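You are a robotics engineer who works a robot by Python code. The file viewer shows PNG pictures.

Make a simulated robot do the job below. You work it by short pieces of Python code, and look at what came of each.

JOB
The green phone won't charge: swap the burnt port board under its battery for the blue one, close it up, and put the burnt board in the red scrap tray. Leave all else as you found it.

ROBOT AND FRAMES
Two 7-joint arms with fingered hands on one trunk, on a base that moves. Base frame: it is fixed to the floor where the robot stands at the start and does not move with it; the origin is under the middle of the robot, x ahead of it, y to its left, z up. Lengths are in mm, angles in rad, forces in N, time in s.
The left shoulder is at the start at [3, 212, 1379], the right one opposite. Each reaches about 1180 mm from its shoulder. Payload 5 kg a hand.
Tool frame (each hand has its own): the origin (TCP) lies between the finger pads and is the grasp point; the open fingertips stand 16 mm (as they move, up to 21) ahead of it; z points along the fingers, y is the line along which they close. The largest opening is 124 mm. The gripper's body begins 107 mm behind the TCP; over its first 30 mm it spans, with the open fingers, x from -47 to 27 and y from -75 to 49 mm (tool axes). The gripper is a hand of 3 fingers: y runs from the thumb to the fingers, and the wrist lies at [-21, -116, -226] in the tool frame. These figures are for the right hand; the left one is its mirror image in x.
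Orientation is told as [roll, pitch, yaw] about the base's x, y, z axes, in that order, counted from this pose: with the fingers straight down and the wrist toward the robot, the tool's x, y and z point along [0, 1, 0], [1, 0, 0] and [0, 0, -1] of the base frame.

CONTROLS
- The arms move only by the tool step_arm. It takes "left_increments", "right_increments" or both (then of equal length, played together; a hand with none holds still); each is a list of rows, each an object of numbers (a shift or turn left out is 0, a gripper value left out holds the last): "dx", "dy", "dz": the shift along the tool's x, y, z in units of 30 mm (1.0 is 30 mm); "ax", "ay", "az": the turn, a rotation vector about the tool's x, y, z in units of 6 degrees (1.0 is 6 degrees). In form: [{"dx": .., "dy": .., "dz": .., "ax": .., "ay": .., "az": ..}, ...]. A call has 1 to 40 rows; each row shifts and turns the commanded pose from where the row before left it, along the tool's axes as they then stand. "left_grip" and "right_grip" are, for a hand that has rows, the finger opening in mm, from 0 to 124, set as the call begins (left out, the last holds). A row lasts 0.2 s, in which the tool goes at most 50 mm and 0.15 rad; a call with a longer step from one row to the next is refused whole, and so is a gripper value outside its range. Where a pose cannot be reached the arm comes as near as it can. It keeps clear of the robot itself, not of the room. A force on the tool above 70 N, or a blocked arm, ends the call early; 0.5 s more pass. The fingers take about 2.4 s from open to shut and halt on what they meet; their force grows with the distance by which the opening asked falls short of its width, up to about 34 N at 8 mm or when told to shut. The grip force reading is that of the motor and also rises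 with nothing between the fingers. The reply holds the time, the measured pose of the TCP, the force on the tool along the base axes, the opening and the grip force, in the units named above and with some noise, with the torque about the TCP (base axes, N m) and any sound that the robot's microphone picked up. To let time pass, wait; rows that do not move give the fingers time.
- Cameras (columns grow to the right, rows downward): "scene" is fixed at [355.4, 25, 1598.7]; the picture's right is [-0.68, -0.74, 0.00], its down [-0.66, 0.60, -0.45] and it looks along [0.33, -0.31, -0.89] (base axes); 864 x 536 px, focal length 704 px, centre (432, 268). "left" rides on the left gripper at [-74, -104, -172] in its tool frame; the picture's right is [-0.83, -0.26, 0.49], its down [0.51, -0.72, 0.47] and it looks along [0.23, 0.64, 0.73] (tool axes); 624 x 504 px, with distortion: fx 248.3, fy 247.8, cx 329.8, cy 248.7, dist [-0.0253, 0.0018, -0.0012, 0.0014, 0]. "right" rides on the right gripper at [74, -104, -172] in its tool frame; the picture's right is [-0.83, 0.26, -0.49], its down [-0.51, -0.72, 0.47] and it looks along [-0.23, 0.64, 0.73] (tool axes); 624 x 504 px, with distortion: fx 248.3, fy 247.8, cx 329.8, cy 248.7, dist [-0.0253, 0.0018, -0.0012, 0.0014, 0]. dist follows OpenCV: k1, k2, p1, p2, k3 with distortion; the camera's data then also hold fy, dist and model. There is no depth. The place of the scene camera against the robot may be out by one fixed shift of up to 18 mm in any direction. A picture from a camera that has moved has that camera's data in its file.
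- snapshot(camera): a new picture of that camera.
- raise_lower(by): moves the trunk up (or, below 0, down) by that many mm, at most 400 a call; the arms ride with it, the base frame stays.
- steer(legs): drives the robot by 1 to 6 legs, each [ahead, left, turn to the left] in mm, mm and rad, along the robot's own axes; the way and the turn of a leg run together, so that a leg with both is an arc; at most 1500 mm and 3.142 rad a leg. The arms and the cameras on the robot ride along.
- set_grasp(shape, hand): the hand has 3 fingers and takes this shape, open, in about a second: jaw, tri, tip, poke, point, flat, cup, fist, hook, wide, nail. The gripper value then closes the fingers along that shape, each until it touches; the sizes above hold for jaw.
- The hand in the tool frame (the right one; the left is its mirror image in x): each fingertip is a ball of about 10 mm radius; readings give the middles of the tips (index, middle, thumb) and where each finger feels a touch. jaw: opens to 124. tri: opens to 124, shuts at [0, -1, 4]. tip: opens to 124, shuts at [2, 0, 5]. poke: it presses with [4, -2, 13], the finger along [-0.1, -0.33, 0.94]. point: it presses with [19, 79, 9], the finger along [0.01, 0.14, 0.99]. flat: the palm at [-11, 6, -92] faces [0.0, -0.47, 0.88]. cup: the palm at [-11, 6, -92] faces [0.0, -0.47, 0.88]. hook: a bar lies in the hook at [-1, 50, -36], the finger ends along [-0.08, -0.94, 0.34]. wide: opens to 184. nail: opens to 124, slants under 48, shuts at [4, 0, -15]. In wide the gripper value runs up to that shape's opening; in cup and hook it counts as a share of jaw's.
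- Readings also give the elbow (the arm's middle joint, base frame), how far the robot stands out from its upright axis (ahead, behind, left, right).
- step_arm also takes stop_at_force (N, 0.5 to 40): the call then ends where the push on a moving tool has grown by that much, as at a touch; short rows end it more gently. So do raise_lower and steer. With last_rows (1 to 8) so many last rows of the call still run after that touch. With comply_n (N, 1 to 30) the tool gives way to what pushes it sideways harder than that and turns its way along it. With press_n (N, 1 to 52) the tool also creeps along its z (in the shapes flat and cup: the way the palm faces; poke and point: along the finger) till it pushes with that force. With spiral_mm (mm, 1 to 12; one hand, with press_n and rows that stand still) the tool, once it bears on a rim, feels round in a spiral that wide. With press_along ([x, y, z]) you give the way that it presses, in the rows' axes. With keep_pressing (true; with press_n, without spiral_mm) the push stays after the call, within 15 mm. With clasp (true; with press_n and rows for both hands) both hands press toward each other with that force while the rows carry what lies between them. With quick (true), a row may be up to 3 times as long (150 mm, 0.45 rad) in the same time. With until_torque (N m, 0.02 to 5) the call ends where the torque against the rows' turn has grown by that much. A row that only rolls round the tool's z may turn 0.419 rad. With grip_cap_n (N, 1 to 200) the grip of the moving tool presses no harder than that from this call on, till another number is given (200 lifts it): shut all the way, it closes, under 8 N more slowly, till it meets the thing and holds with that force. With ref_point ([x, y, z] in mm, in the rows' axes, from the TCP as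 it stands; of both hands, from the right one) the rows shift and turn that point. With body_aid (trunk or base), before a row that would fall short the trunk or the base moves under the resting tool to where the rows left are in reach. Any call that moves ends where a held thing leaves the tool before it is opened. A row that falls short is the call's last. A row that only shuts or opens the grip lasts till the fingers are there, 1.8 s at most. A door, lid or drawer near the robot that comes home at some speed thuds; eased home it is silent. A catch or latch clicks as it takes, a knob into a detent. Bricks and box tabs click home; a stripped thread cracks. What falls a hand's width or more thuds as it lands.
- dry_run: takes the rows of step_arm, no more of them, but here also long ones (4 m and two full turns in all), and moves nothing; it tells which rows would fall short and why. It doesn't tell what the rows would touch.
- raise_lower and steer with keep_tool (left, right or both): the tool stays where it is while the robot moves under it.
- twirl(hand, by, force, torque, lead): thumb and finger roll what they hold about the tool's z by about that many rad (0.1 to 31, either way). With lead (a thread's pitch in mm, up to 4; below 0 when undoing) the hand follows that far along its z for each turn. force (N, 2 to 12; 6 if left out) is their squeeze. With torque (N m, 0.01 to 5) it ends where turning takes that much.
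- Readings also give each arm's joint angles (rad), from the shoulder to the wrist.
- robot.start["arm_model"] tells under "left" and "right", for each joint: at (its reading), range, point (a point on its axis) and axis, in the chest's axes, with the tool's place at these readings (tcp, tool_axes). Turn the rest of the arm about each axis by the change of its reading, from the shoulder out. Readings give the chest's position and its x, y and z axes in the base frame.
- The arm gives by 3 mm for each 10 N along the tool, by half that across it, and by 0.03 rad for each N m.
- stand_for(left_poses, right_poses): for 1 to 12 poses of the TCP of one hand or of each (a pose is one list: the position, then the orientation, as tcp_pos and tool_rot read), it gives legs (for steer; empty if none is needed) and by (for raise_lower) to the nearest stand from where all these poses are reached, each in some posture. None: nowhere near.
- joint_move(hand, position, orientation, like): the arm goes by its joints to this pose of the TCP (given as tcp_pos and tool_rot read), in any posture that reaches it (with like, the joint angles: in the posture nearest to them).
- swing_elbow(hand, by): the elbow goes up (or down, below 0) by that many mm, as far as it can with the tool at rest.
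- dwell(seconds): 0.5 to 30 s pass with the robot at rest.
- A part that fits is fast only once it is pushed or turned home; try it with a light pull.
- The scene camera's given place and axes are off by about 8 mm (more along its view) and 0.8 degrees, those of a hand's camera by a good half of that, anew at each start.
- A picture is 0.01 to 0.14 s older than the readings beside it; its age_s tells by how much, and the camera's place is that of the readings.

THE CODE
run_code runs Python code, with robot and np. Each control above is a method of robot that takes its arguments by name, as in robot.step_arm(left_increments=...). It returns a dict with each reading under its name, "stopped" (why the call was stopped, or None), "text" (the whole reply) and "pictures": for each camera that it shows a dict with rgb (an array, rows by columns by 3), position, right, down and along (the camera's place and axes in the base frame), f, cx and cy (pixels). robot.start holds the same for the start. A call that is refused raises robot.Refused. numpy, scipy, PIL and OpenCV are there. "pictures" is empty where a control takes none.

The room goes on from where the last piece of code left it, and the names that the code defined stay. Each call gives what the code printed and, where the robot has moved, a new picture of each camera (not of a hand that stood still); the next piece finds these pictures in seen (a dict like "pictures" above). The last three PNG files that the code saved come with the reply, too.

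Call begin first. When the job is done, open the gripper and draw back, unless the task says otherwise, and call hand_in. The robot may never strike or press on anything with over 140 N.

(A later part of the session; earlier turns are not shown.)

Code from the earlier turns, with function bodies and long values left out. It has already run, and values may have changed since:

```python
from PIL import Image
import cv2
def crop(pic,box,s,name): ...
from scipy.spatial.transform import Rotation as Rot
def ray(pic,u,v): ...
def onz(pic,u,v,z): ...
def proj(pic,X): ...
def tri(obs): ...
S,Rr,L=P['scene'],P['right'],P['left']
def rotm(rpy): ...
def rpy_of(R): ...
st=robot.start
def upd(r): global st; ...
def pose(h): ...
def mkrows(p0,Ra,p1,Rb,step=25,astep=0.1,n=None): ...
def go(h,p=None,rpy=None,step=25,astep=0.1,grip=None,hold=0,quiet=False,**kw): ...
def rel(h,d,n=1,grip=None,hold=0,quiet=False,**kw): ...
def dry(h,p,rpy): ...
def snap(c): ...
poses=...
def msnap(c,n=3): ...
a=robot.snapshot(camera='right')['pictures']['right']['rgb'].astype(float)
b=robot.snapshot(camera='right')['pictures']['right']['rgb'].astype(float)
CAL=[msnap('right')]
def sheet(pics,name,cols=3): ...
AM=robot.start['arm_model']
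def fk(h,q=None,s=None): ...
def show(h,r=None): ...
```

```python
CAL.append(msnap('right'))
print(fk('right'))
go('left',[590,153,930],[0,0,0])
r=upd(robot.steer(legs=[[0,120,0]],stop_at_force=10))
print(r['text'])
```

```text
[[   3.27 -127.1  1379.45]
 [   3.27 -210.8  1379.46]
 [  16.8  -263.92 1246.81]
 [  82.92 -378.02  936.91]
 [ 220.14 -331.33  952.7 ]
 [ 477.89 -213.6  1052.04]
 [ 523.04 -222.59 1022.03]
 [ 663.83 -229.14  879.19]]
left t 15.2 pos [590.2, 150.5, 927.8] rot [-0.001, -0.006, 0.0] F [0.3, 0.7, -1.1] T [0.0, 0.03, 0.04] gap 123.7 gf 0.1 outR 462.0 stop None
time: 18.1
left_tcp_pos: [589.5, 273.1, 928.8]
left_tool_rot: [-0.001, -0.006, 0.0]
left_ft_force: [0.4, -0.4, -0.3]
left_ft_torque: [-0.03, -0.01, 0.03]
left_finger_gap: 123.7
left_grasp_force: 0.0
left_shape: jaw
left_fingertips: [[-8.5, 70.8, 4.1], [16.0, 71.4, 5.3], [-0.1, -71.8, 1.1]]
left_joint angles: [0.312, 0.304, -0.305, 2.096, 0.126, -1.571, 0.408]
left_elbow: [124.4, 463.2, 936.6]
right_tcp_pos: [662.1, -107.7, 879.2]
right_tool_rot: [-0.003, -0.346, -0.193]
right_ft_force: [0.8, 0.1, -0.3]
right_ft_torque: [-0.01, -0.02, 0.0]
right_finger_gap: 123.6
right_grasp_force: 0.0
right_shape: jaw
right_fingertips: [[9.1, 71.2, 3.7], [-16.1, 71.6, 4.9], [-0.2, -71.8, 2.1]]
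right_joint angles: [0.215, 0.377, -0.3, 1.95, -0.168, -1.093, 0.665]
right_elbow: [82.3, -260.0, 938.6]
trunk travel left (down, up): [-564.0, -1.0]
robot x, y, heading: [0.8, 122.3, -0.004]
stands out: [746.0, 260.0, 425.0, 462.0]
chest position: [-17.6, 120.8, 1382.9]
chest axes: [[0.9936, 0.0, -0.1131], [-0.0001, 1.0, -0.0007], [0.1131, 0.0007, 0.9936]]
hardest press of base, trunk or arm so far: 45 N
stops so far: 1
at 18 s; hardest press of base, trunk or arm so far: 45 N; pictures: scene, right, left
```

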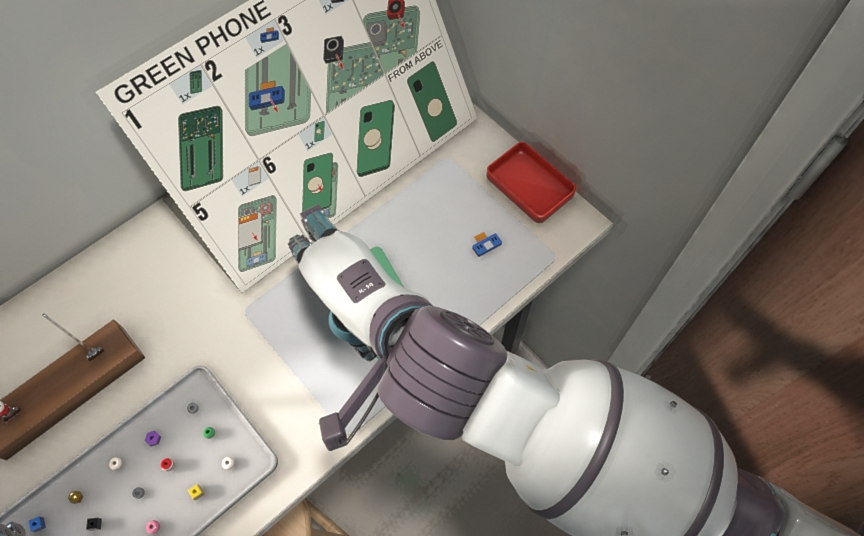

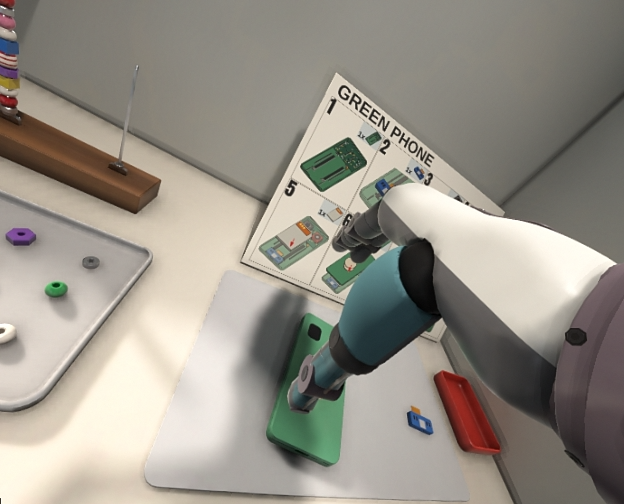

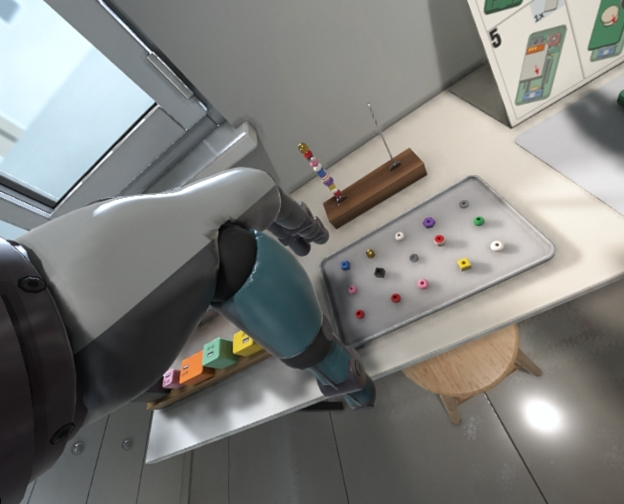

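```python
def ymin(r=None):
    r=r or st; return r['robot x, y, heading'][1]-r['stands out'][3]
def show(h,r=None):
    r=r or st
    print(h,'t',r['time'],'pos',r[h+'_tcp_pos'],'rot',r[h+'_tool_rot'],'F',r[h+'_ft_force'],'T',r[h+'_ft_torque'],'gap',r[h+'_finger_gap'],'gf',r[h+'_grasp_force'],'ymin',round(ymin(r)),'stop',r['stopped'])
    for l in r['text'].split('\n'):
        k=l.split(':')[0]
        if k in r and 'touch' not in k and 'sound' not in k or l.startswith(('hardest','stops so far')) or 'joints allow' in l: continue
        print('   |',l)
n0=len(CAL)
CAL.append(msnap('right'))
for p,o in [([620,-160,880],[0,0.3,0.2]),([620,-130,870],[0,0,0.7]),([650,-90,870],[0,0,1.3]),([640,-150,870],[0,0,0.5]),([640,-220,840],[0,0,0]),([660,-280,820],[0,0,-0.3])]:
    r=go('right',p,o,hold=2,step=20,astep=0.08)
    if r['stopped'] or ymin()<-430:break
    CAL.append(msnap('right'))
sheet(CAL[n0+1:],'a.png')
```

```text
right t 20.8 pos [621.4, -162.3, 884.2] rot [0.002, 0.298, 0.2] F [-0.8, -0.8, 0.0] T [-0.01, 0.01, -0.01] gap 123.6 gf 0.0 ymin -431 stop None
Traceback (most recent call last):
  File "code9", line 17, in <module>
    sheet(CAL[n0+1:],'a.png')
    ~~~~~^^^^^^^^^^^^^^^^^^^^
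  File "code5", line 17, in sheet
    Image.fromarray(np.vstack([np.hstack(ims[i:i+cols]) for i in range(0,len(ims),cols)])).save(name)
                    ~~~~~~~~~^^^^^^^^^^^^^^^^^^^^^^^^^^^^^^^^^^^^^^^^^^^^^^^^^^^^^^^^^^^^
ValueError: need at least one array to concatenate
at 21 s; hardest press of base, trunk or arm so far: 45 N; pictures: scene, right
```

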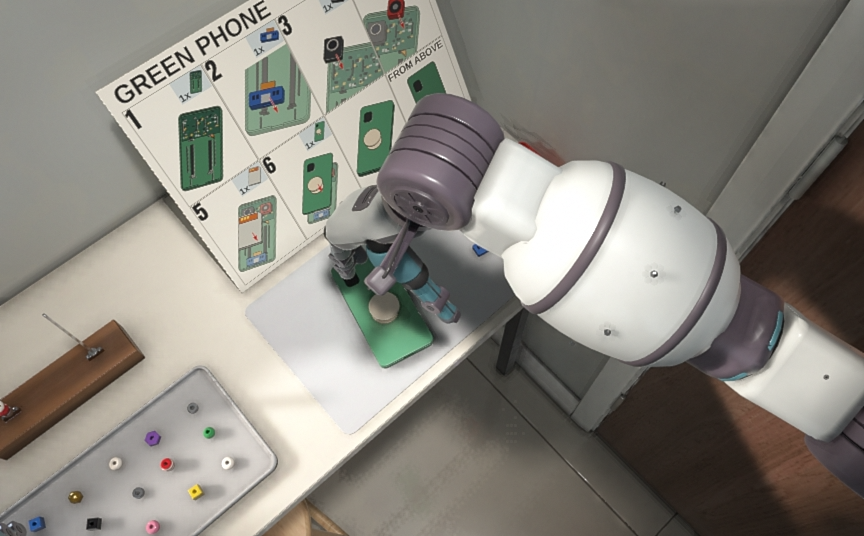

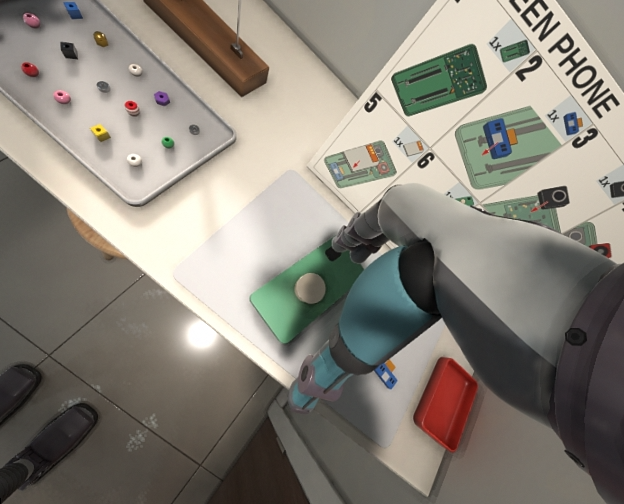

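```python
CAL.append(msnap('right'))
print(fk('right'),st['right_joint angles'])
r=upd(robot.swing_elbow(hand='right',by=-80));show('right')
print(fk('right'),st['right_joint angles'])
```

```text
[[   2.07   -7.2  1381.24]
 [   2.07  -90.9  1381.24]
 [  46.14 -168.6  1268.9 ]
 [ 182.9  -340.05 1013.31]
 [ 322.55 -303.83 1034.35]
 [ 581.89 -190.55 1134.71]
 [ 600.25 -186.74 1083.05]
 [ 621.07 -160.33  885.23]] [0.487, 0.572, -0.332, 1.773, 0.614, -1.571, 0.201]
right t 22.4 pos [621.9, -162.5, 884.1] rot [0.0, 0.294, 0.205] F [-0.5, -0.2, 0.5] T [0.02, -0.01, 0.03] gap 123.7 gf 0.1 ymin -274 stop None
[[   2.27   -7.7  1381.31]
 [   2.27  -91.4  1381.28]
 [  45.41 -122.41 1247.95]
 [ 180.18 -195.38  948.06]
 [ 320.53 -199.24  987.34]
 [ 581.64 -190.97 1135.37]
 [ 600.28 -187.22 1083.81]
 [ 622.13 -161.18  886.04]] [0.426, 0.218, 0.017, 1.775, 0.291, -1.738, -0.152]
at 22 s; hardest press of base, trunk or arm so far: 45 N; pictures: scene
```

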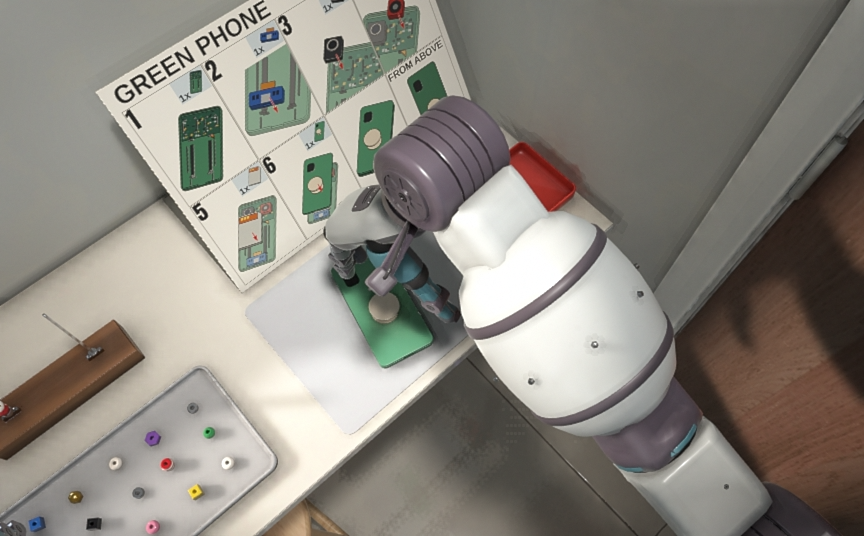

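```python
def sgo(h,p=None,rpy=None,seg=60,aseg=0.25,lim=-400,final=True,**kw):
    p0,Ra=pose(h)
    p1=p0 if p is None else np.array(p,float)
    Rb=Ra if rpy is None else (rotm(rpy) if np.ndim(rpy)==1 else rpy)
    rv=Rot.from_matrix(Ra.T@Rb).as_rotvec()
    n=int(max(1,np.ceil(np.linalg.norm(p1-p0)/seg),np.ceil(np.linalg.norm(rv)/aseg)))
    for i in range(1,n+1):
        if h=='right' and ymin()<lim and st['right_elbow'][1]<-310:
            upd(robot.swing_elbow(hand='right',by=-40)); print('tuck',round(ymin()),st['right_elbow'])
        if h=='right' and ymin()<-462: print('TOO NEAR WALL',ymin()); show(h); return False
        r=go(h,p0+(p1-p0)*i/n,Ra@Rot.from_rotvec(rv*i/n).as_matrix(),step=20,astep=0.08,quiet=True,hold=(1 if i==n else 0),**kw)
        if r['stopped']: show(h); return False
    if final: show(h)
    return True
n0=len(CAL)
for p,o in [([620,-130,870],[0,0,0.7]),([650,-90,870],[0,0,1.3]),([640,-150,870],[0,0,0.5]),([640,-220,840],[0,0,0]),([660,-280,820],[0,0,-0.3])]:
    if not sgo('right',p,o):break
    CAL.append(msnap('right'))
sheet(CAL[n0:],'a.png')
```

```text
right t 25.4 pos [620.7, -129.4, 871.0] rot [0.003, 0.0, 0.701] F [0.1, 0.0, 0.2] T [-0.01, 0.0, -0.01] gap 123.7 gf 0.2 ymin -319 stop None
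right t 28.7 pos [649.5, -91.1, 871.2] rot [-0.004, -0.003, 1.296] F [0.1, -0.1, -0.6] T [0.01, -0.04, 0.0] gap 123.7 gf 0.1 ymin -334 stop None
right t 32.9 pos [640.0, -150.9, 870.1] rot [-0.002, -0.001, 0.503] F [-0.6, 0.2, 0.5] T [0.0, 0.03, -0.01] gap 123.7 gf 0.0 ymin -311 stop None
right t 36.0 pos [638.8, -218.5, 840.5] rot [-0.004, -0.002, -0.008] F [0.0, -0.5, 0.8] T [-0.01, -0.01, 0.0] gap 123.7 gf 0.0 ymin -304 stop None
right t 37.8 pos [660.1, -279.1, 821.0] rot [0.001, -0.004, -0.293] F [0.8, -0.1, -0.3] T [-0.02, -0.06, 0.01] gap 123.7 gf 0.0 ymin -336 stop None
at 38 s; hardest press of base, trunk or arm so far: 45 N; pictures: scene, right, a.png
```

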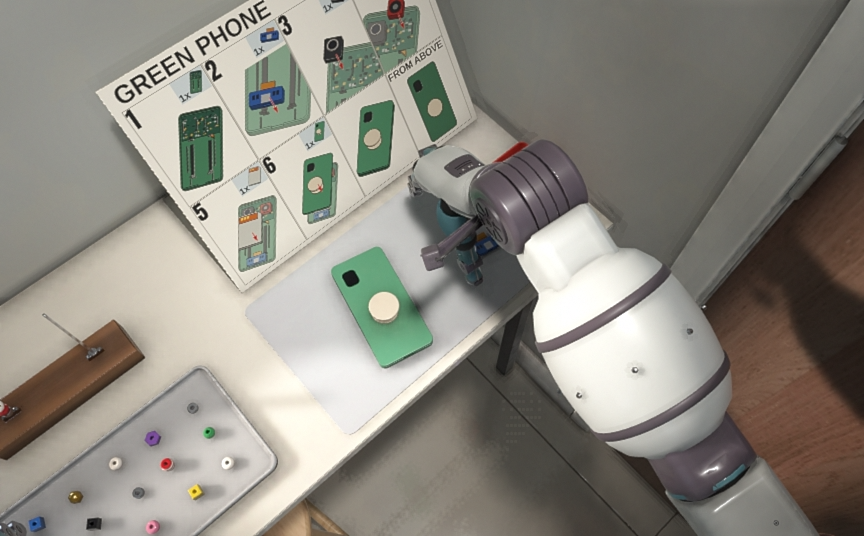

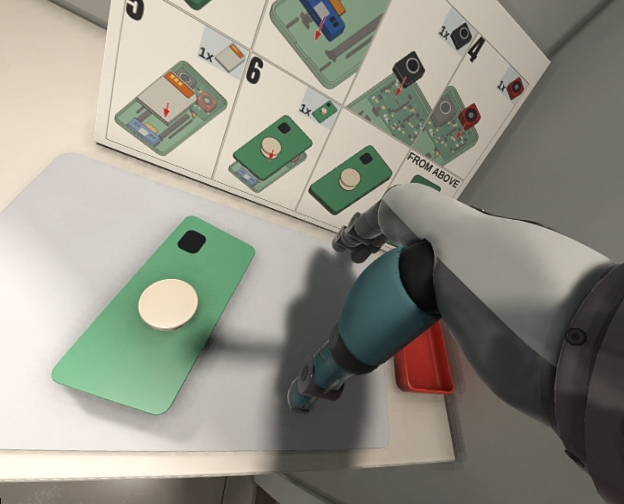

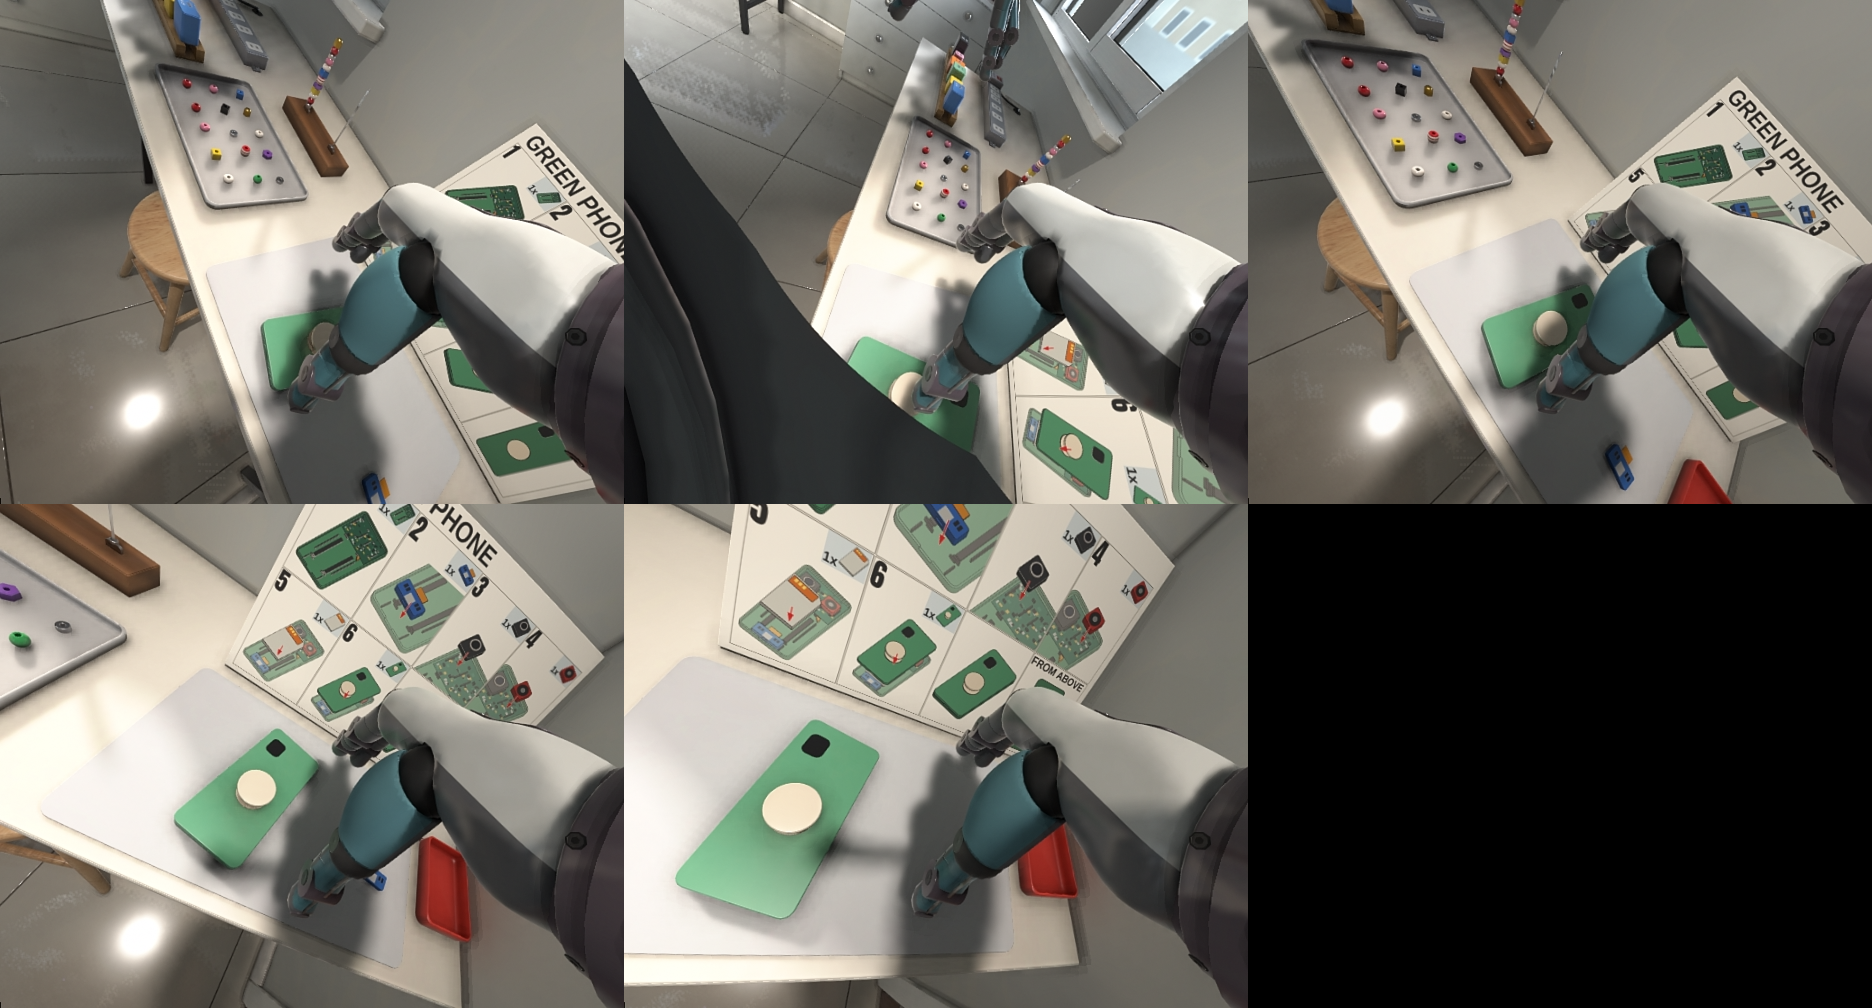

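```python
sgo('right',[600,-320,880],[0,0,-0.3])
n0=len(CAL)
for p,o in [([600,100,900],[0,0,0]),([630,0,870],[0,0,-0.3]),([640,-40,860],[0,0,-0.7]),([650,-60,860],[0,0,0.1])]:
    dry('left',p,o)
    if not sgo('left',p,o):break
    print(fk('left')[3:6])
    CAL.append(msnap('left'))
sheet(CAL[n0:],'a.png',2)
```

```text
right t 39.8 pos [598.9, -321.3, 880.1] rot [0.004, 0.001, -0.294] F [0.1, -0.9, -0.2] T [-0.01, -0.01, -0.01] gap 123.7 gf 0.3 ymin -379 stop None
every row is in reach
left fingertips at the last pose, as now bent (base frame): [[672.0, 90.0, 899.0], [672.0, 115.0, 898.0], [529.0, 99.0, 901.0]]
left t 43.2 pos [601.2, 101.6, 900.0] rot [-0.005, 0.0, 0.0] F [-0.2, -0.8, 0.3] T [0.04, 0.02, 0.0] gap 123.7 gf 0.1 ymin -378 stop None
[[ 193.29  408.54  947.6 ]
 [ 300.68  317.44  985.25]
 [ 483.36  125.38 1126.43]]
every row is in reach
left fingertips at the last pose, as now bent (base frame): [[695.0, -29.0, 867.0], [702.0, -5.0, 866.0], [561.0, 22.0, 869.0]]
left t 45.5 pos [630.1, 0.4, 871.3] rot [-0.003, 0.001, -0.301] F [0.5, -0.3, -0.1] T [-0.01, 0.02, 0.02] gap 123.7 gf 0.1 ymin -378 stop None
[[ 264.03  396.78  984.41]
 [ 361.88  289.99 1000.95]
 [ 524.86   56.88 1097.38]]
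every row is in reach
left fingertips at the last pose, as now bent (base frame): [[690.0, -92.0, 856.0], [706.0, -73.0, 855.0], [586.0, 7.0, 858.0]]
left t 47.6 pos [640.0, -39.5, 861.4] rot [0.003, -0.002, -0.7] F [-0.1, -0.5, -0.4] T [-0.02, 0.01, -0.02] gap 123.7 gf 0.0 ymin -378 stop None
[[ 296.25  396.67 1007.77]
 [ 395.97  290.47 1013.21]
 [ 562.96   51.38 1084.93]]
every row is in reach
left fingertips at the last pose, as now bent (base frame): [[722.0, -63.0, 853.0], [719.0, -38.0, 852.0], [579.0, -68.0, 856.0]]
left t 51.5 pos [649.8, -58.9, 857.2] rot [-0.002, 0.002, 0.098] F [0.0, -0.2, -0.6] T [0.04, 0.0, -0.01] gap 123.7 gf 0.0 ymin -378 stop None
[[ 267.32  291.61  981.  ]
 [ 363.74  182.83  991.9 ]
 [ 531.41  -49.64 1081.59]]
at 52 s; hardest press of base, trunk or arm so far: 45 N; pictures: scene, right, left, a.png
```

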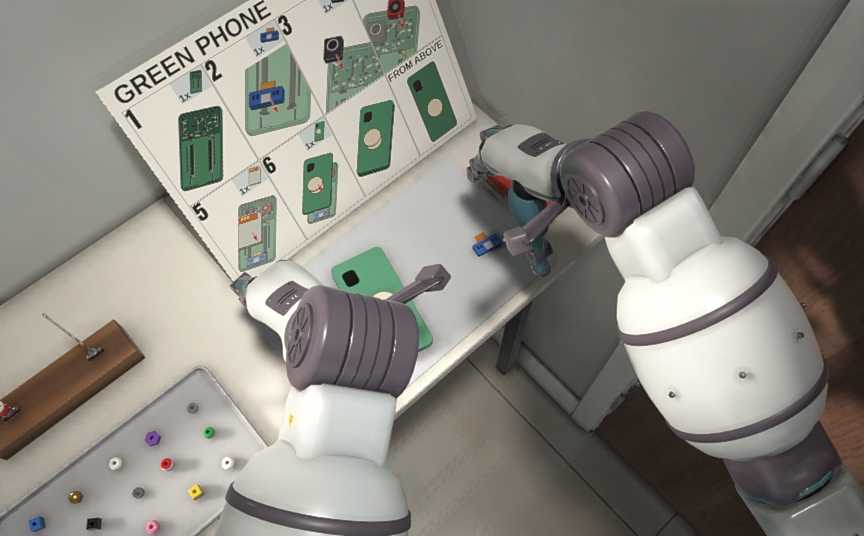

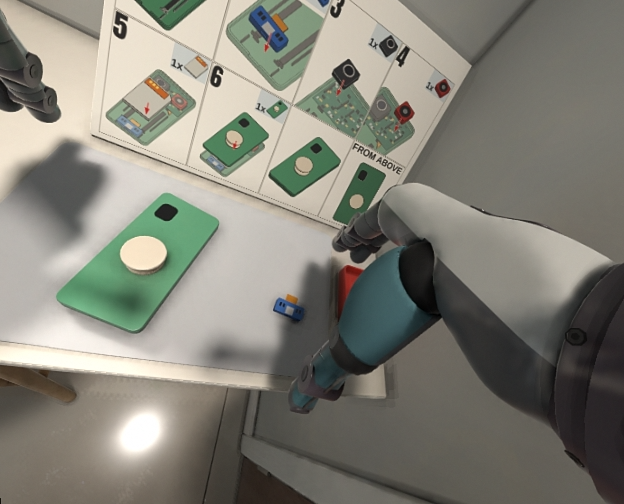

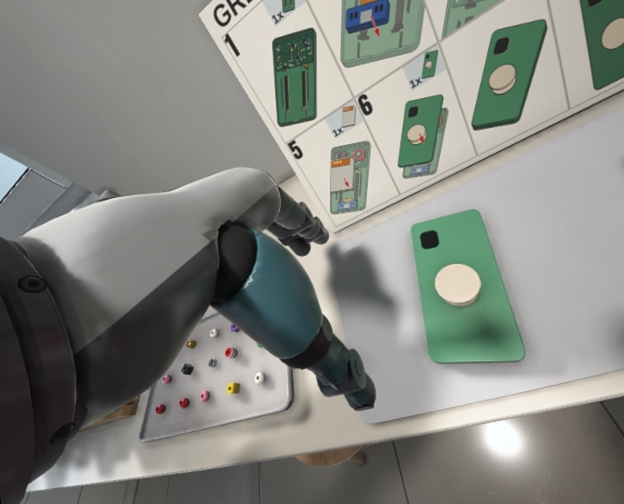

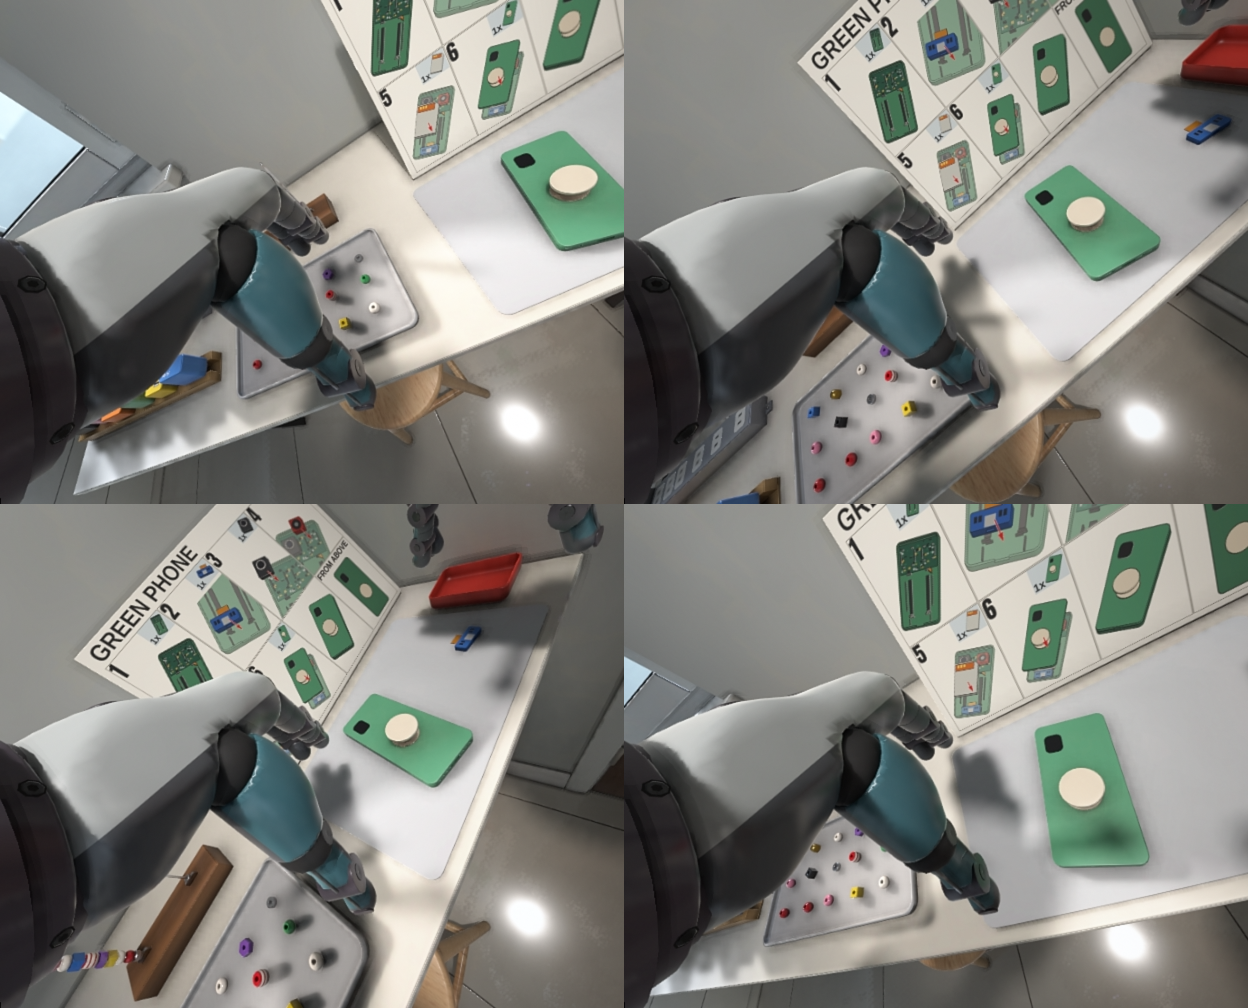

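```python
CAL.append(msnap('right'))
n0=len(CAL)
for p,o in [([660,-40,860],[0,-0.35,-0.2]),([660,-40,850],[-0.3,-0.1,-0.3])]:
    dry('left',p,o)
    if not sgo('left',p,o):break
    CAL.append(msnap('left'))
sheet(CAL[n0:],'a.png',2)
Rr['cam']='right';L['cam']='left';S['cam']='scene'
ALL=[S,Rr,L]+CAL
import pickle;pickle.dump(ALL,open('cal.pkl','wb'))
# poster corners
print(tri([(CAL[0],211,158),(CAL[1],148,125),(L,451,165)]))
print(tri([(CAL[0],540,150),(CAL[1],540,113),(Rr,476,87)]))
print(tri([(CAL[2],450,35),(CAL[5],259,9)]))
print(len(ALL))
```

```text
every row is in reach
left fingertips at the last pose, as now bent (base frame): [[725.0, -63.0, 881.0], [730.0, -38.0, 881.0], [594.0, -27.0, 835.0]]
left t 54.0 pos [659.4, -40.3, 859.7] rot [0.002, -0.348, -0.196] F [-0.3, 0.0, -0.1] T [-0.02, -0.03, 0.02] gap 123.7 gf 0.1 ymin -378 stop None
every row is in reach
left fingertips at the last pose, as now bent (base frame): [[725.0, -71.0, 855.0], [733.0, -49.0, 847.0], [592.0, -20.0, 840.0]]
left t 55.8 pos [659.7, -40.0, 848.4] rot [-0.289, -0.099, -0.306] F [0.1, -0.3, 0.0] T [0.04, 0.02, -0.02] gap 123.7 gf 0.1 ymin -378 stop None
(array([795.52, -50.65, 761.24]), [2.6, 4.7, 7.3])
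(array([ 939.14, -468.04, 1016.7 ]), [1.6, 0.8, 1.8])
(array([ 940.31,  -52.38, 1016.66]), [0.1, 0.1])
23
at 56 s; hardest press of base, trunk or arm so far: 45 N; pictures: scene, left, a.png
```

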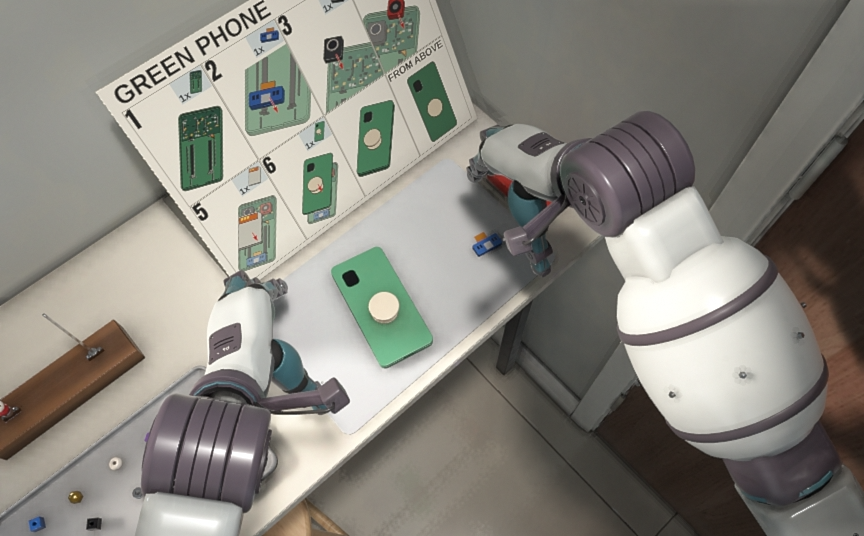

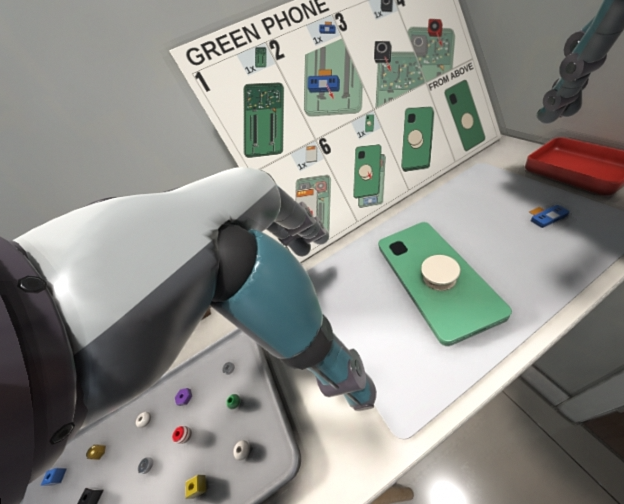

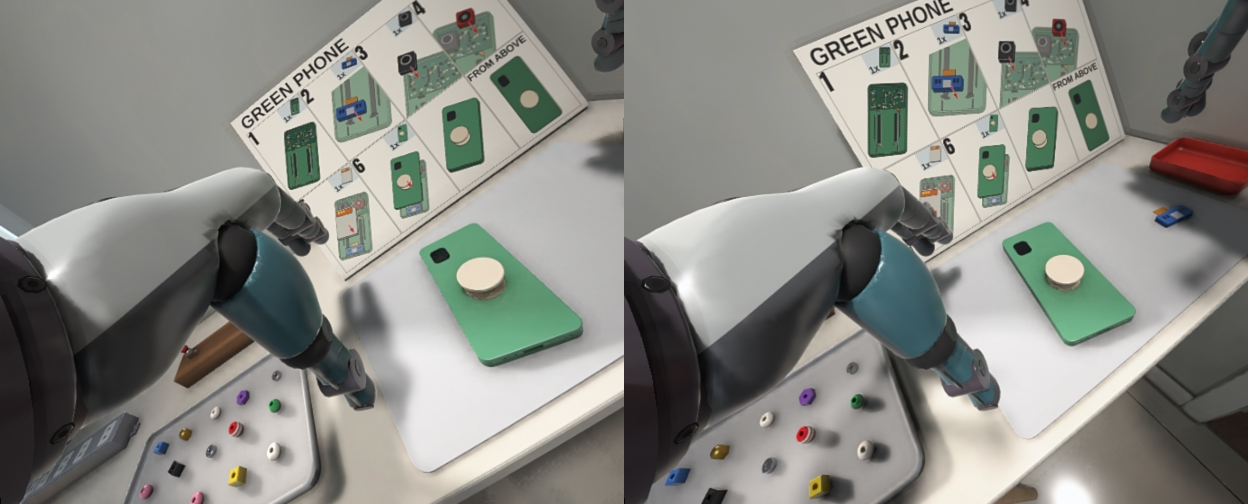

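```python
from scipy.optimize import least_squares
CORR={c:np.zeros(6) for c in ('scene','left','right')}
def cor(pic,c=None):
    c=CORR[pic['cam']] if c is None else c
    M=np.stack([pic['right'],pic['down'],pic['along']],1).astype(float)
    U,_,Vt=np.linalg.svd(M);M=U@Vt
    q=dict(pic);q['position']=np.array(pic['position'])+M@c[:3]
    M2=M@Rot.from_rotvec(c[3:6]).as_matrix()
    q['right'],q['down'],q['along']=M2.T
    return q
def fproj(pic,X):
    X=np.asarray(X,float)-pic['position']
    z=X@pic['along'];x=X@pic['right']/z;y=X@pic['down']/z
    if 'dist' in pic:
        k1,k2,p1,p2,k3=pic['dist'];r2=x*x+y*y;k=1+k1*r2+k2*r2*r2
        x,y=x*k+2*p1*x*y+p2*(r2+2*x*x),y*k+p1*(r2+2*y*y)+2*p2*x*y
    o=np.stack([pic['f']*x+pic['cx'],pic.get('fy',pic['f'])*y+pic['cy']],-1)
    o[z<=1]=-1e4
    return o
def rect(pic,O,eu,ev,hw,hh,res,interp=cv2.INTER_CUBIC):
    us=np.arange(-hw,hw+1e-6,res);vs=np.arange(-hh,hh+1e-6,res)
    X=np.array(O,float)+us[None,:,None]*np.array(eu,float)+vs[:,None,None]*np.array(ev,float)
    m=fproj(pic,X).astype(np.float32)
    im=cv2.remap(pic['rgb'],m[...,0],m[...,1],interp)
    H,W=pic['rgb'].shape[:2]
    ok=(m[...,0]>1)&(m[...,0]<W-2)&(m[...,1]>1)&(m[...,1]<H-2)
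    return im,ok
def gray(im): return cv2.GaussianBlur(cv2.cvtColor(im,cv2.COLOR_RGB2GRAY).astype(np.float32),(0,0),1.5)
def match(T,I):
    r=cv2.matchTemplate(I,T,cv2.TM_CCOEFF_NORMED);_,mx,_,(x,y)=cv2.minMaxLoc(r)
    if x in(0,r.shape[1]-1) or y in (0,r.shape[0]-1): return None
    fx=.5*(r[y,x-1]-r[y,x+1])/(r[y,x-1]-2*r[y,x]+r[y,x+1]);fy=.5*(r[y-1,x]-r[y+1,x])/(r[y-1,x]-2*r[y,x]+r[y+1,x])
    return x+fx-(r.shape[1]-1)/2,y+fy-(r.shape[0]-1)/2,mx
ev=np.array([145,0,255.]);ev/=np.linalg.norm(ev);eu=np.array([0,-1.,0]);O=np.array([795,-51,761.])
ref=ALL[3+5]
im,_=rect(cor(S),O+eu*210+ev*147,eu,-ev,220,160,0.4);Image.fromarray(im).save('a.png')
im,_=rect(cor(ALL[-2]),O+eu*210+ev*147,eu,-ev,220,160,0.4);Image.fromarray(im).save('b.png')
```

```text
at 56 s; hardest press of base, trunk or arm so far: 45 N; pictures: a.png, b.png
```

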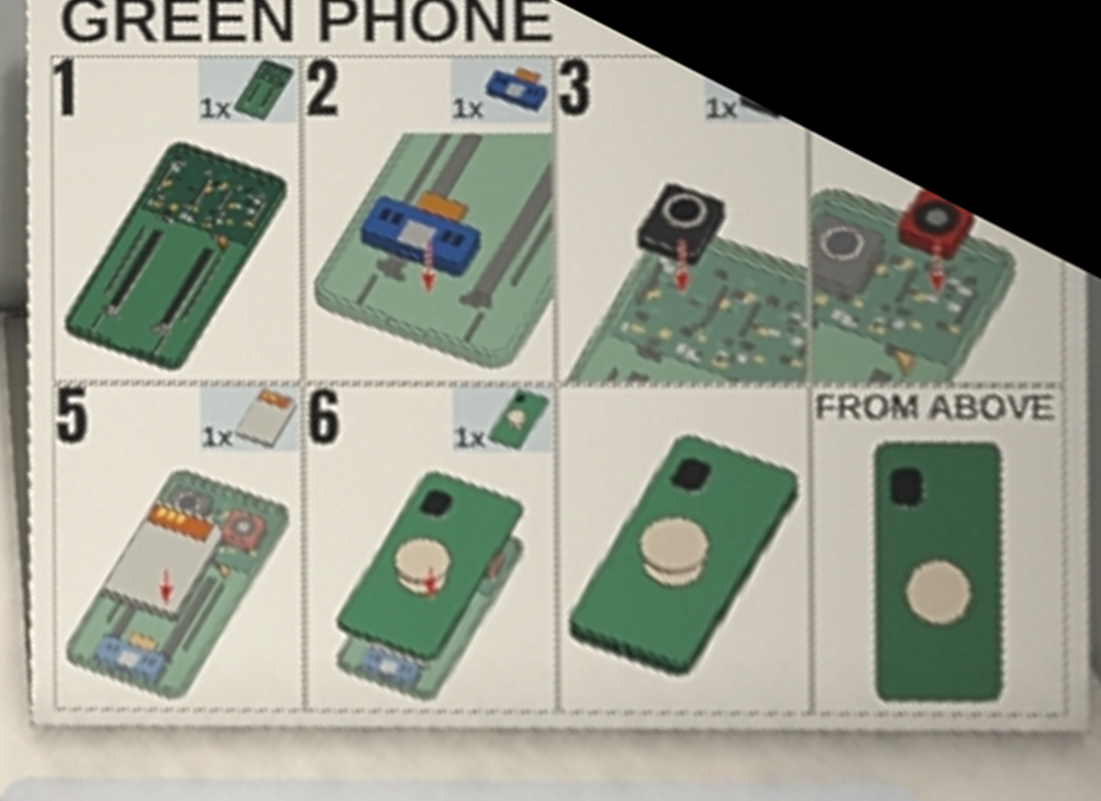

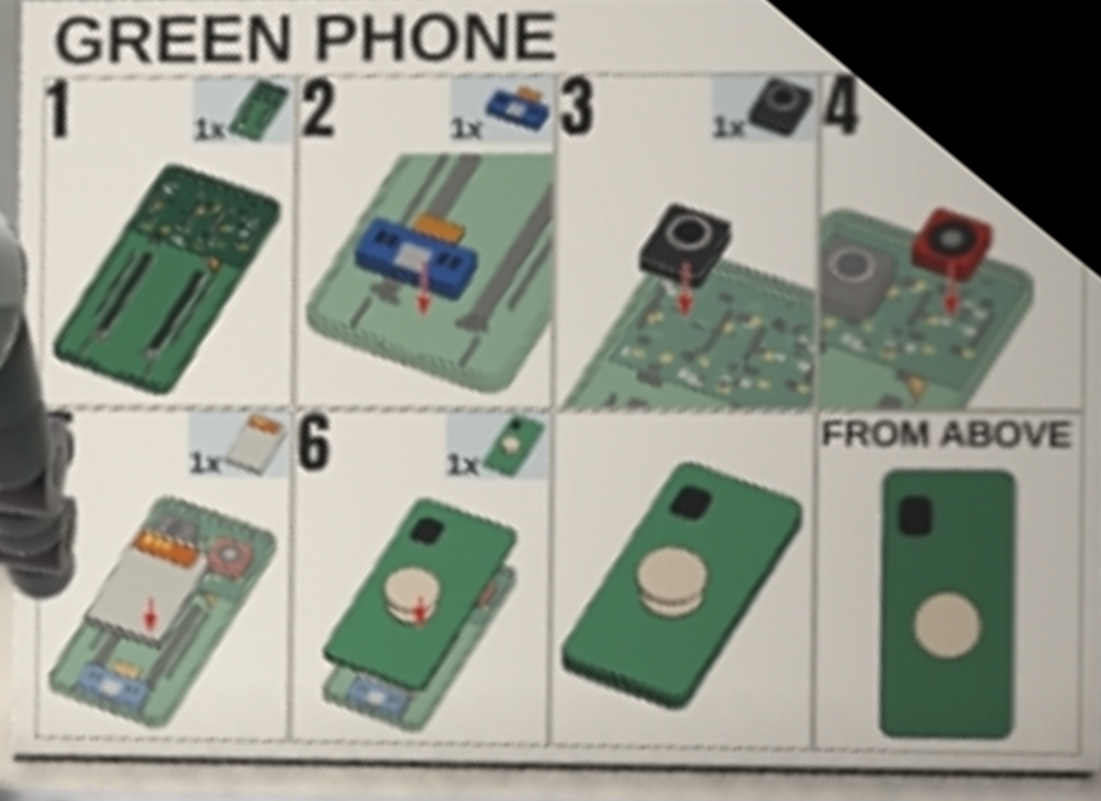

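```python
pp=[(170,40),(400,38),(520,40),(55,108),(260,110),(315,108),(515,108),(575,108),(780,108),(200,205),(125,300),(420,255),(480,330),(685,235),(950,245),(850,265),(740,370),(165,545),(230,555),(115,685),(255,445),(312,440),(510,445),(428,530),(412,595),(375,690),(690,502),(672,580),(915,515),(945,625),(870,433),(1030,433),(160,380),(690,690)]
C0=O+eu*210+ev*147
FE=[dict(X=C0+eu*(u*.4-220)-ev*(v*.4-160),eu=eu,ev=-ev,hw=16,ref=len(ALL)-2,kind='poster') for u,v in pp]
ex,ey=np.array([1.,0,0]),np.array([0,1.,0])
rf=3+13  # close right view
for i,p in enumerate(ALL): print(i,p['cam'],p['position'])
```

```text
0 scene [ 355.4   25.  1598.7]
1 right [ 372.  -294.2 1070.9]
2 left [ 516.6   79.7 1070.9]
3 right [ 497.3 -185.1 1062.9]
4 right [ 535.1 -256.4 1031. ]
5 right [ 491.5 -277.  1039.8]
6 right [ 500.6 -214.3 1041.3]
7 right [ 564.2  -86.4 1042.8]
8 right [ 523.2 -125.5 1004.2]
9 right [ 524.1   -4.3 1004.4]
10 right [ 558.5  -99.2 1077.7]
11 right [ 493.  -138.2 1041.7]
12 right [ 550.4 -171.7 1042.2]
13 right [ 513.6 -135.8 1041.4]
14 right [ 534.6 -144.  1011.5]
15 right [ 582.1 -176.3  991.7]
16 left [ 496.8   30.1 1072.7]
17 left [ 509.4  -36.9 1043.2]
18 left [ 512.3  -27.8 1030. ]
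19 left [ 553.1 -141.3 1029.3]
20 right [ 521.3 -220.5 1050.6]
21 left [491.  -80.5 984.9]
22 left [ 535.9  -22.3 1023.3]
at 56 s; hardest press of base, trunk or arm so far: 45 N; pictures: none, as the robot has not moved
```

```python
def addf(ref,u,v,z,hw,kind):
    FE.append(dict(X=onz(cor(ALL[ref]),u,v,z),eu=-ey,ev=-ex,hw=hw,ref=ref,kind=kind))
addf(15,191,241,768,13,'win')
addf(15,168,303,785,24,'knob')
addf(4,281,335,760,22,'blue')
for u,v in [(167,141),(134,159),(162,98),(131,106),(194,129),(62,97)]: addf(10,u,v,763,9,'bead')
def observe(search,thr=0.85):
    obs=[]
    for j,f in enumerate(FE):
        res=0.5
        T,ok=rect(cor(ALL[f['ref']]),f['X'],f['eu'],f['ev'],f['hw'],f['hw'],res)
        if not ok.all(): continue
        T=gray(T)
        for i,p in enumerate(ALL):
            q=cor(p);s=search*(1.6 if p['cam']=='scene' else 1);s=round(s)
            I,ok=rect(q,f['X'],f['eu'],f['ev'],f['hw']+s,f['hw']+s,res)
            if ok.mean()<0.6: continue
            m=match(T,gray(I))
            if m is None or m[2]<thr: continue
            Xm=f['X']+f['eu']*m[0]*res+f['ev']*m[1]*res
            uv=fproj(q,Xm[None])[0]
            H,W=p['rgb'].shape[:2]
            if not(12<uv[0]<W-12 and 12<uv[1]<H-12): continue
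            obs.append((i,j,uv[0],uv[1]))
    return np.array(obs)
cams=['scene','left','right']
def BA(obs,perview=False):
    nF=len(FE);nV=len(ALL)
    x0=np.concatenate([np.concatenate([CORR[c] for c in cams])]+[f['X'] for f in FE]+[np.zeros(6*nV if perview else 0)])
    idx=[np.where(obs[:,0]==i)[0] for i in range(nV)]
    Xp=np.array([f['X'] for f in FE])
    def res(x):
        X=x[18:18+3*nF].reshape(-1,3);out=[]
        for i,p in enumerate(ALL):
            k=cams.index(p['cam']);c=x[6*k:6*k+6]
            if perview: c=c+x[18+3*nF+6*i:18+3*nF+6*i+6]
            o=obs[idx[i]]
            if len(o): out.append((fproj(cor(p,c),X[o[:,1].astype(int)])-o[:,2:]).ravel()/0.25)
        out.append(x[:18]/np.array([15,15,15,.02,.02,.02]+[5,5,5,.01,.01,.01]*2))
        out.append((X-Xp).ravel()/50)
        if perview: out.append(x[18+3*nF:]/np.tile([.4,.4,.4,.0015,.0015,.0015],nV))
        return np.concatenate(out)
    s=least_squares(res,x0,loss='soft_l1',f_scale=2,x_scale='jac',max_nfev=40)
    for k,c in enumerate(cams): CORR[c]=s.x[6*k:6*k+6]
    for j,f in enumerate(FE): f['X']=s.x[18+3*j:21+3*j]
    r=s.fun[:2*len(obs)]*.25
    print('n',len(obs),'median px',np.median(np.abs(r)),'rms',r.std())
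    for c in cams: print(c,CORR[c][:3],np.degrees(CORR[c][3:]))
    return s
obs=observe(16);s=BA(obs)
obs=observe(5);s=BA(obs)
for j,f in enumerate(FE):
    if f['kind']!='poster':print(f['kind'],f['X'],(obs[:,1]==j).sum())
```

```text
n 575 median px 0.2500675855195311 rms 0.7475814295607656
scene [-0.65  8.56 -0.46] [-0.73 -0.15  0.79]
left [-0.96  1.09  2.29] [-0.5  -0.37  0.1 ]
right [ 3.99 -4.66 -6.59] [ 0.01 -0.35 -0.03]
n 574 median px 0.24999099304106664 rms 0.4844849906621861
scene [-1.43  9.67  0.2 ] [-0.66 -0.12  0.82]
left [-1.03  1.14  2.28] [-0.5  -0.36  0.1 ]
right [ 3.96 -4.76 -6.61] [-0.01 -0.35 -0.04]
win [ 712.59 -154.85  773.92] 20
knob [ 646.79 -156.75  791.16] 17
blue [ 628.93 -322.92  760.68] 1
bead [673.63  96.73 772.85] 13
bead [631.1   99.72 771.3 ] 13
bead [715.66 147.81 768.46] 8
bead [676.49 151.66 775.13] 10
bead [712.84  93.04 767.63] 14
bead [632.13 204.92 766.56] 6
at 56 s; hardest press of base, trunk or arm so far: 45 N; pictures: none, as the robot has not moved
```

```python
s=BA(obs,True)
nF=len(FE)
for i,p in enumerate(ALL):
    c=s.x[18+3*nF+6*i:][:6];o=obs[obs[:,0]==i]
    e=fproj(cor(p),np.array([FE[int(j)]['X'] for j in o[:,1]]))-o[:,2:]
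    print(i,p['cam'],len(o),c[:3],np.degrees(c[3:]),'mean err',np.median(e,0))
for j,f in enumerate(FE):
    if f['kind']!='poster':print(f['kind'],f['X'],(obs[:,1]==j).sum())
from PIL import ImageDraw
def top(pic,c,z,hw,hh,res,yaw=0,grid=10,marks=(),labels=True):
    # picture up = direction yaw from +x ; right = its -y
    f=np.array([np.cos(yaw),np.sin(yaw),0]);l=np.array([-np.sin(yaw),np.cos(yaw),0])
    im,_=rect(cor(pic),[c[0],c[1],z],-l,-f,hw,hh,res)
    I=Image.fromarray(im);d=ImageDraw.Draw(I)
    if grid:
        for a in np.arange(-(hw//grid)*grid,hw+.1,grid):
            for b in np.arange(-(hh//grid)*grid,hh+.1,grid):
                x=(a+hw)/res;y=(b+hh)/res;k=4 if (a==0 and b==0) else 1
                d.line([x-k,y,x+k,y],fill=(255,0,255));d.line([x,y-k,x,y+k],fill=(255,0,255))
            if labels:d.text(((a+hw)/res-6,1),'%d'%a,fill=(255,0,0))
        if labels:
            for b in np.arange(-(hh//grid)*grid,hh+.1,grid): d.text((1,(b+hh)/res-5),'%d'%-b,fill=(255,0,0))
    return np.array(I)
sheet([top(ALL[i],[652,-158],774,55,95,0.2,-0.22) for i in (15,19,0)],'a.png')
```

```text
n 574 median px 0.03778523646741405 rms 0.09272308492990795
scene [-2.77  7.54  1.28] [-0.79 -0.    0.92]
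left [-1.3   1.42  2.81] [-0.38 -0.2   0.14]
right [ 3.03 -4.31 -6.22] [-0.02 -0.15  0.08]
0 scene 35 [-0.    0.01  0.  ] [-0. -0.  0.] mean err [0.01 0.03]
1 right 30 [-0.35 -0.21 -0.14] [ 0.08 -0.03 -0.05] mean err [-0.49 -0.64]
2 left 13 [-0.03  0.37 -0.15] [-0.09 -0.   -0.01] mean err [-0.15  0.77]
3 right 28 [-0.13  0.12  0.47] [-0.11 -0.11  0.02] mean err [-0.55  0.8 ]
4 right 25 [ 0.22 -0.35  0.13] [0.05 0.06 0.08] mean err [ 0.64 -0.51]
5 right 23 [-0.08  0.1   0.11] [-0.02 -0.   -0.08] mean err [-0.3   0.05]
6 right 28 [ 0.2   0.66 -0.57] [-0.02  0.05 -0.08] mean err [0.32 0.28]
7 right 27 [-0.08  0.57 -0.14] [-0.14 -0.04 -0.04] mean err [-0.35  1.14]
8 right 27 [-0.09 -0.27 -0.07] [0.04 0.05 0.08] mean err [ 0.28 -0.46]
9 right 20 [ 0.27  0.04 -0.29] [-0.05  0.07 -0.01] mean err [0.48 0.21]
10 right 23 [-0.02 -0.19 -0.16] [-0.04 -0.11 -0.01] mean err [-0.73  0.08]
11 right 14 [0.55 0.31 0.07] [ 0.04  0.11 -0.03] mean err [ 1.07 -0.02]
12 right 10 [-0.25 -0.21  0.26] [ 0.11 -0.07  0.05] mean err [-0.57 -0.7 ]
13 right 18 [ 0.   -0.31  0.26] [-0.01  0.05  0.07] mean err [0.3  0.03]
14 right 27 [-0.54 -0.13  0.17] [-0.01 -0.05  0.03] mean err [-0.67  0.08]
15 right 22 [ 0.56 -0.12  0.21] [ 0.07  0.1  -0.04] mean err [ 0.89 -0.39]
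16 left 15 [ 0.04  0.34 -0.13] [-0.04  0.03  0.01] mean err [0.26 0.38]
17 left 28 [-0.27 -0.23  0.07] [ 0.17 -0.01 -0.  ] mean err [-0.23 -1.13]
18 left 34 [-0.45 -0.05  0.  ] [ 0.03 -0.03  0.07] mean err [-0.29 -0.28]
19 left 22 [ 0.29 -0.51 -0.3 ] [-0.04 -0.   -0.11] mean err [ 0.04 -0.39]
20 right 26 [-0.17  0.17 -0.41] [-0.01 -0.08  0.01] mean err [-0.51  0.02]
21 left 41 [ 0.19 -0.23 -0.04] [-0.03  0.02 -0.01] mean err [ 0.19 -0.03]
22 left 38 [0.17 0.3  0.72] [ 0.03 -0.    0.04] mean err [0.18 0.33]
win [ 712.35 -155.43  774.  ] 20
knob [ 646.88 -157.21  790.94] 17
blue [ 629.48 -323.01  760.89] 1
bead [674.36  95.94 772.45] 13
bead [631.97  99.   770.97] 13
bead [715.39 145.74 769.67] 8
bead [676.85 149.93 775.86] 10
bead [713.38  92.14 767.28] 14
bead [632.04 199.87 770.34] 6
at 56 s; hardest press of base, trunk or arm so far: 45 N; pictures: a.png
```

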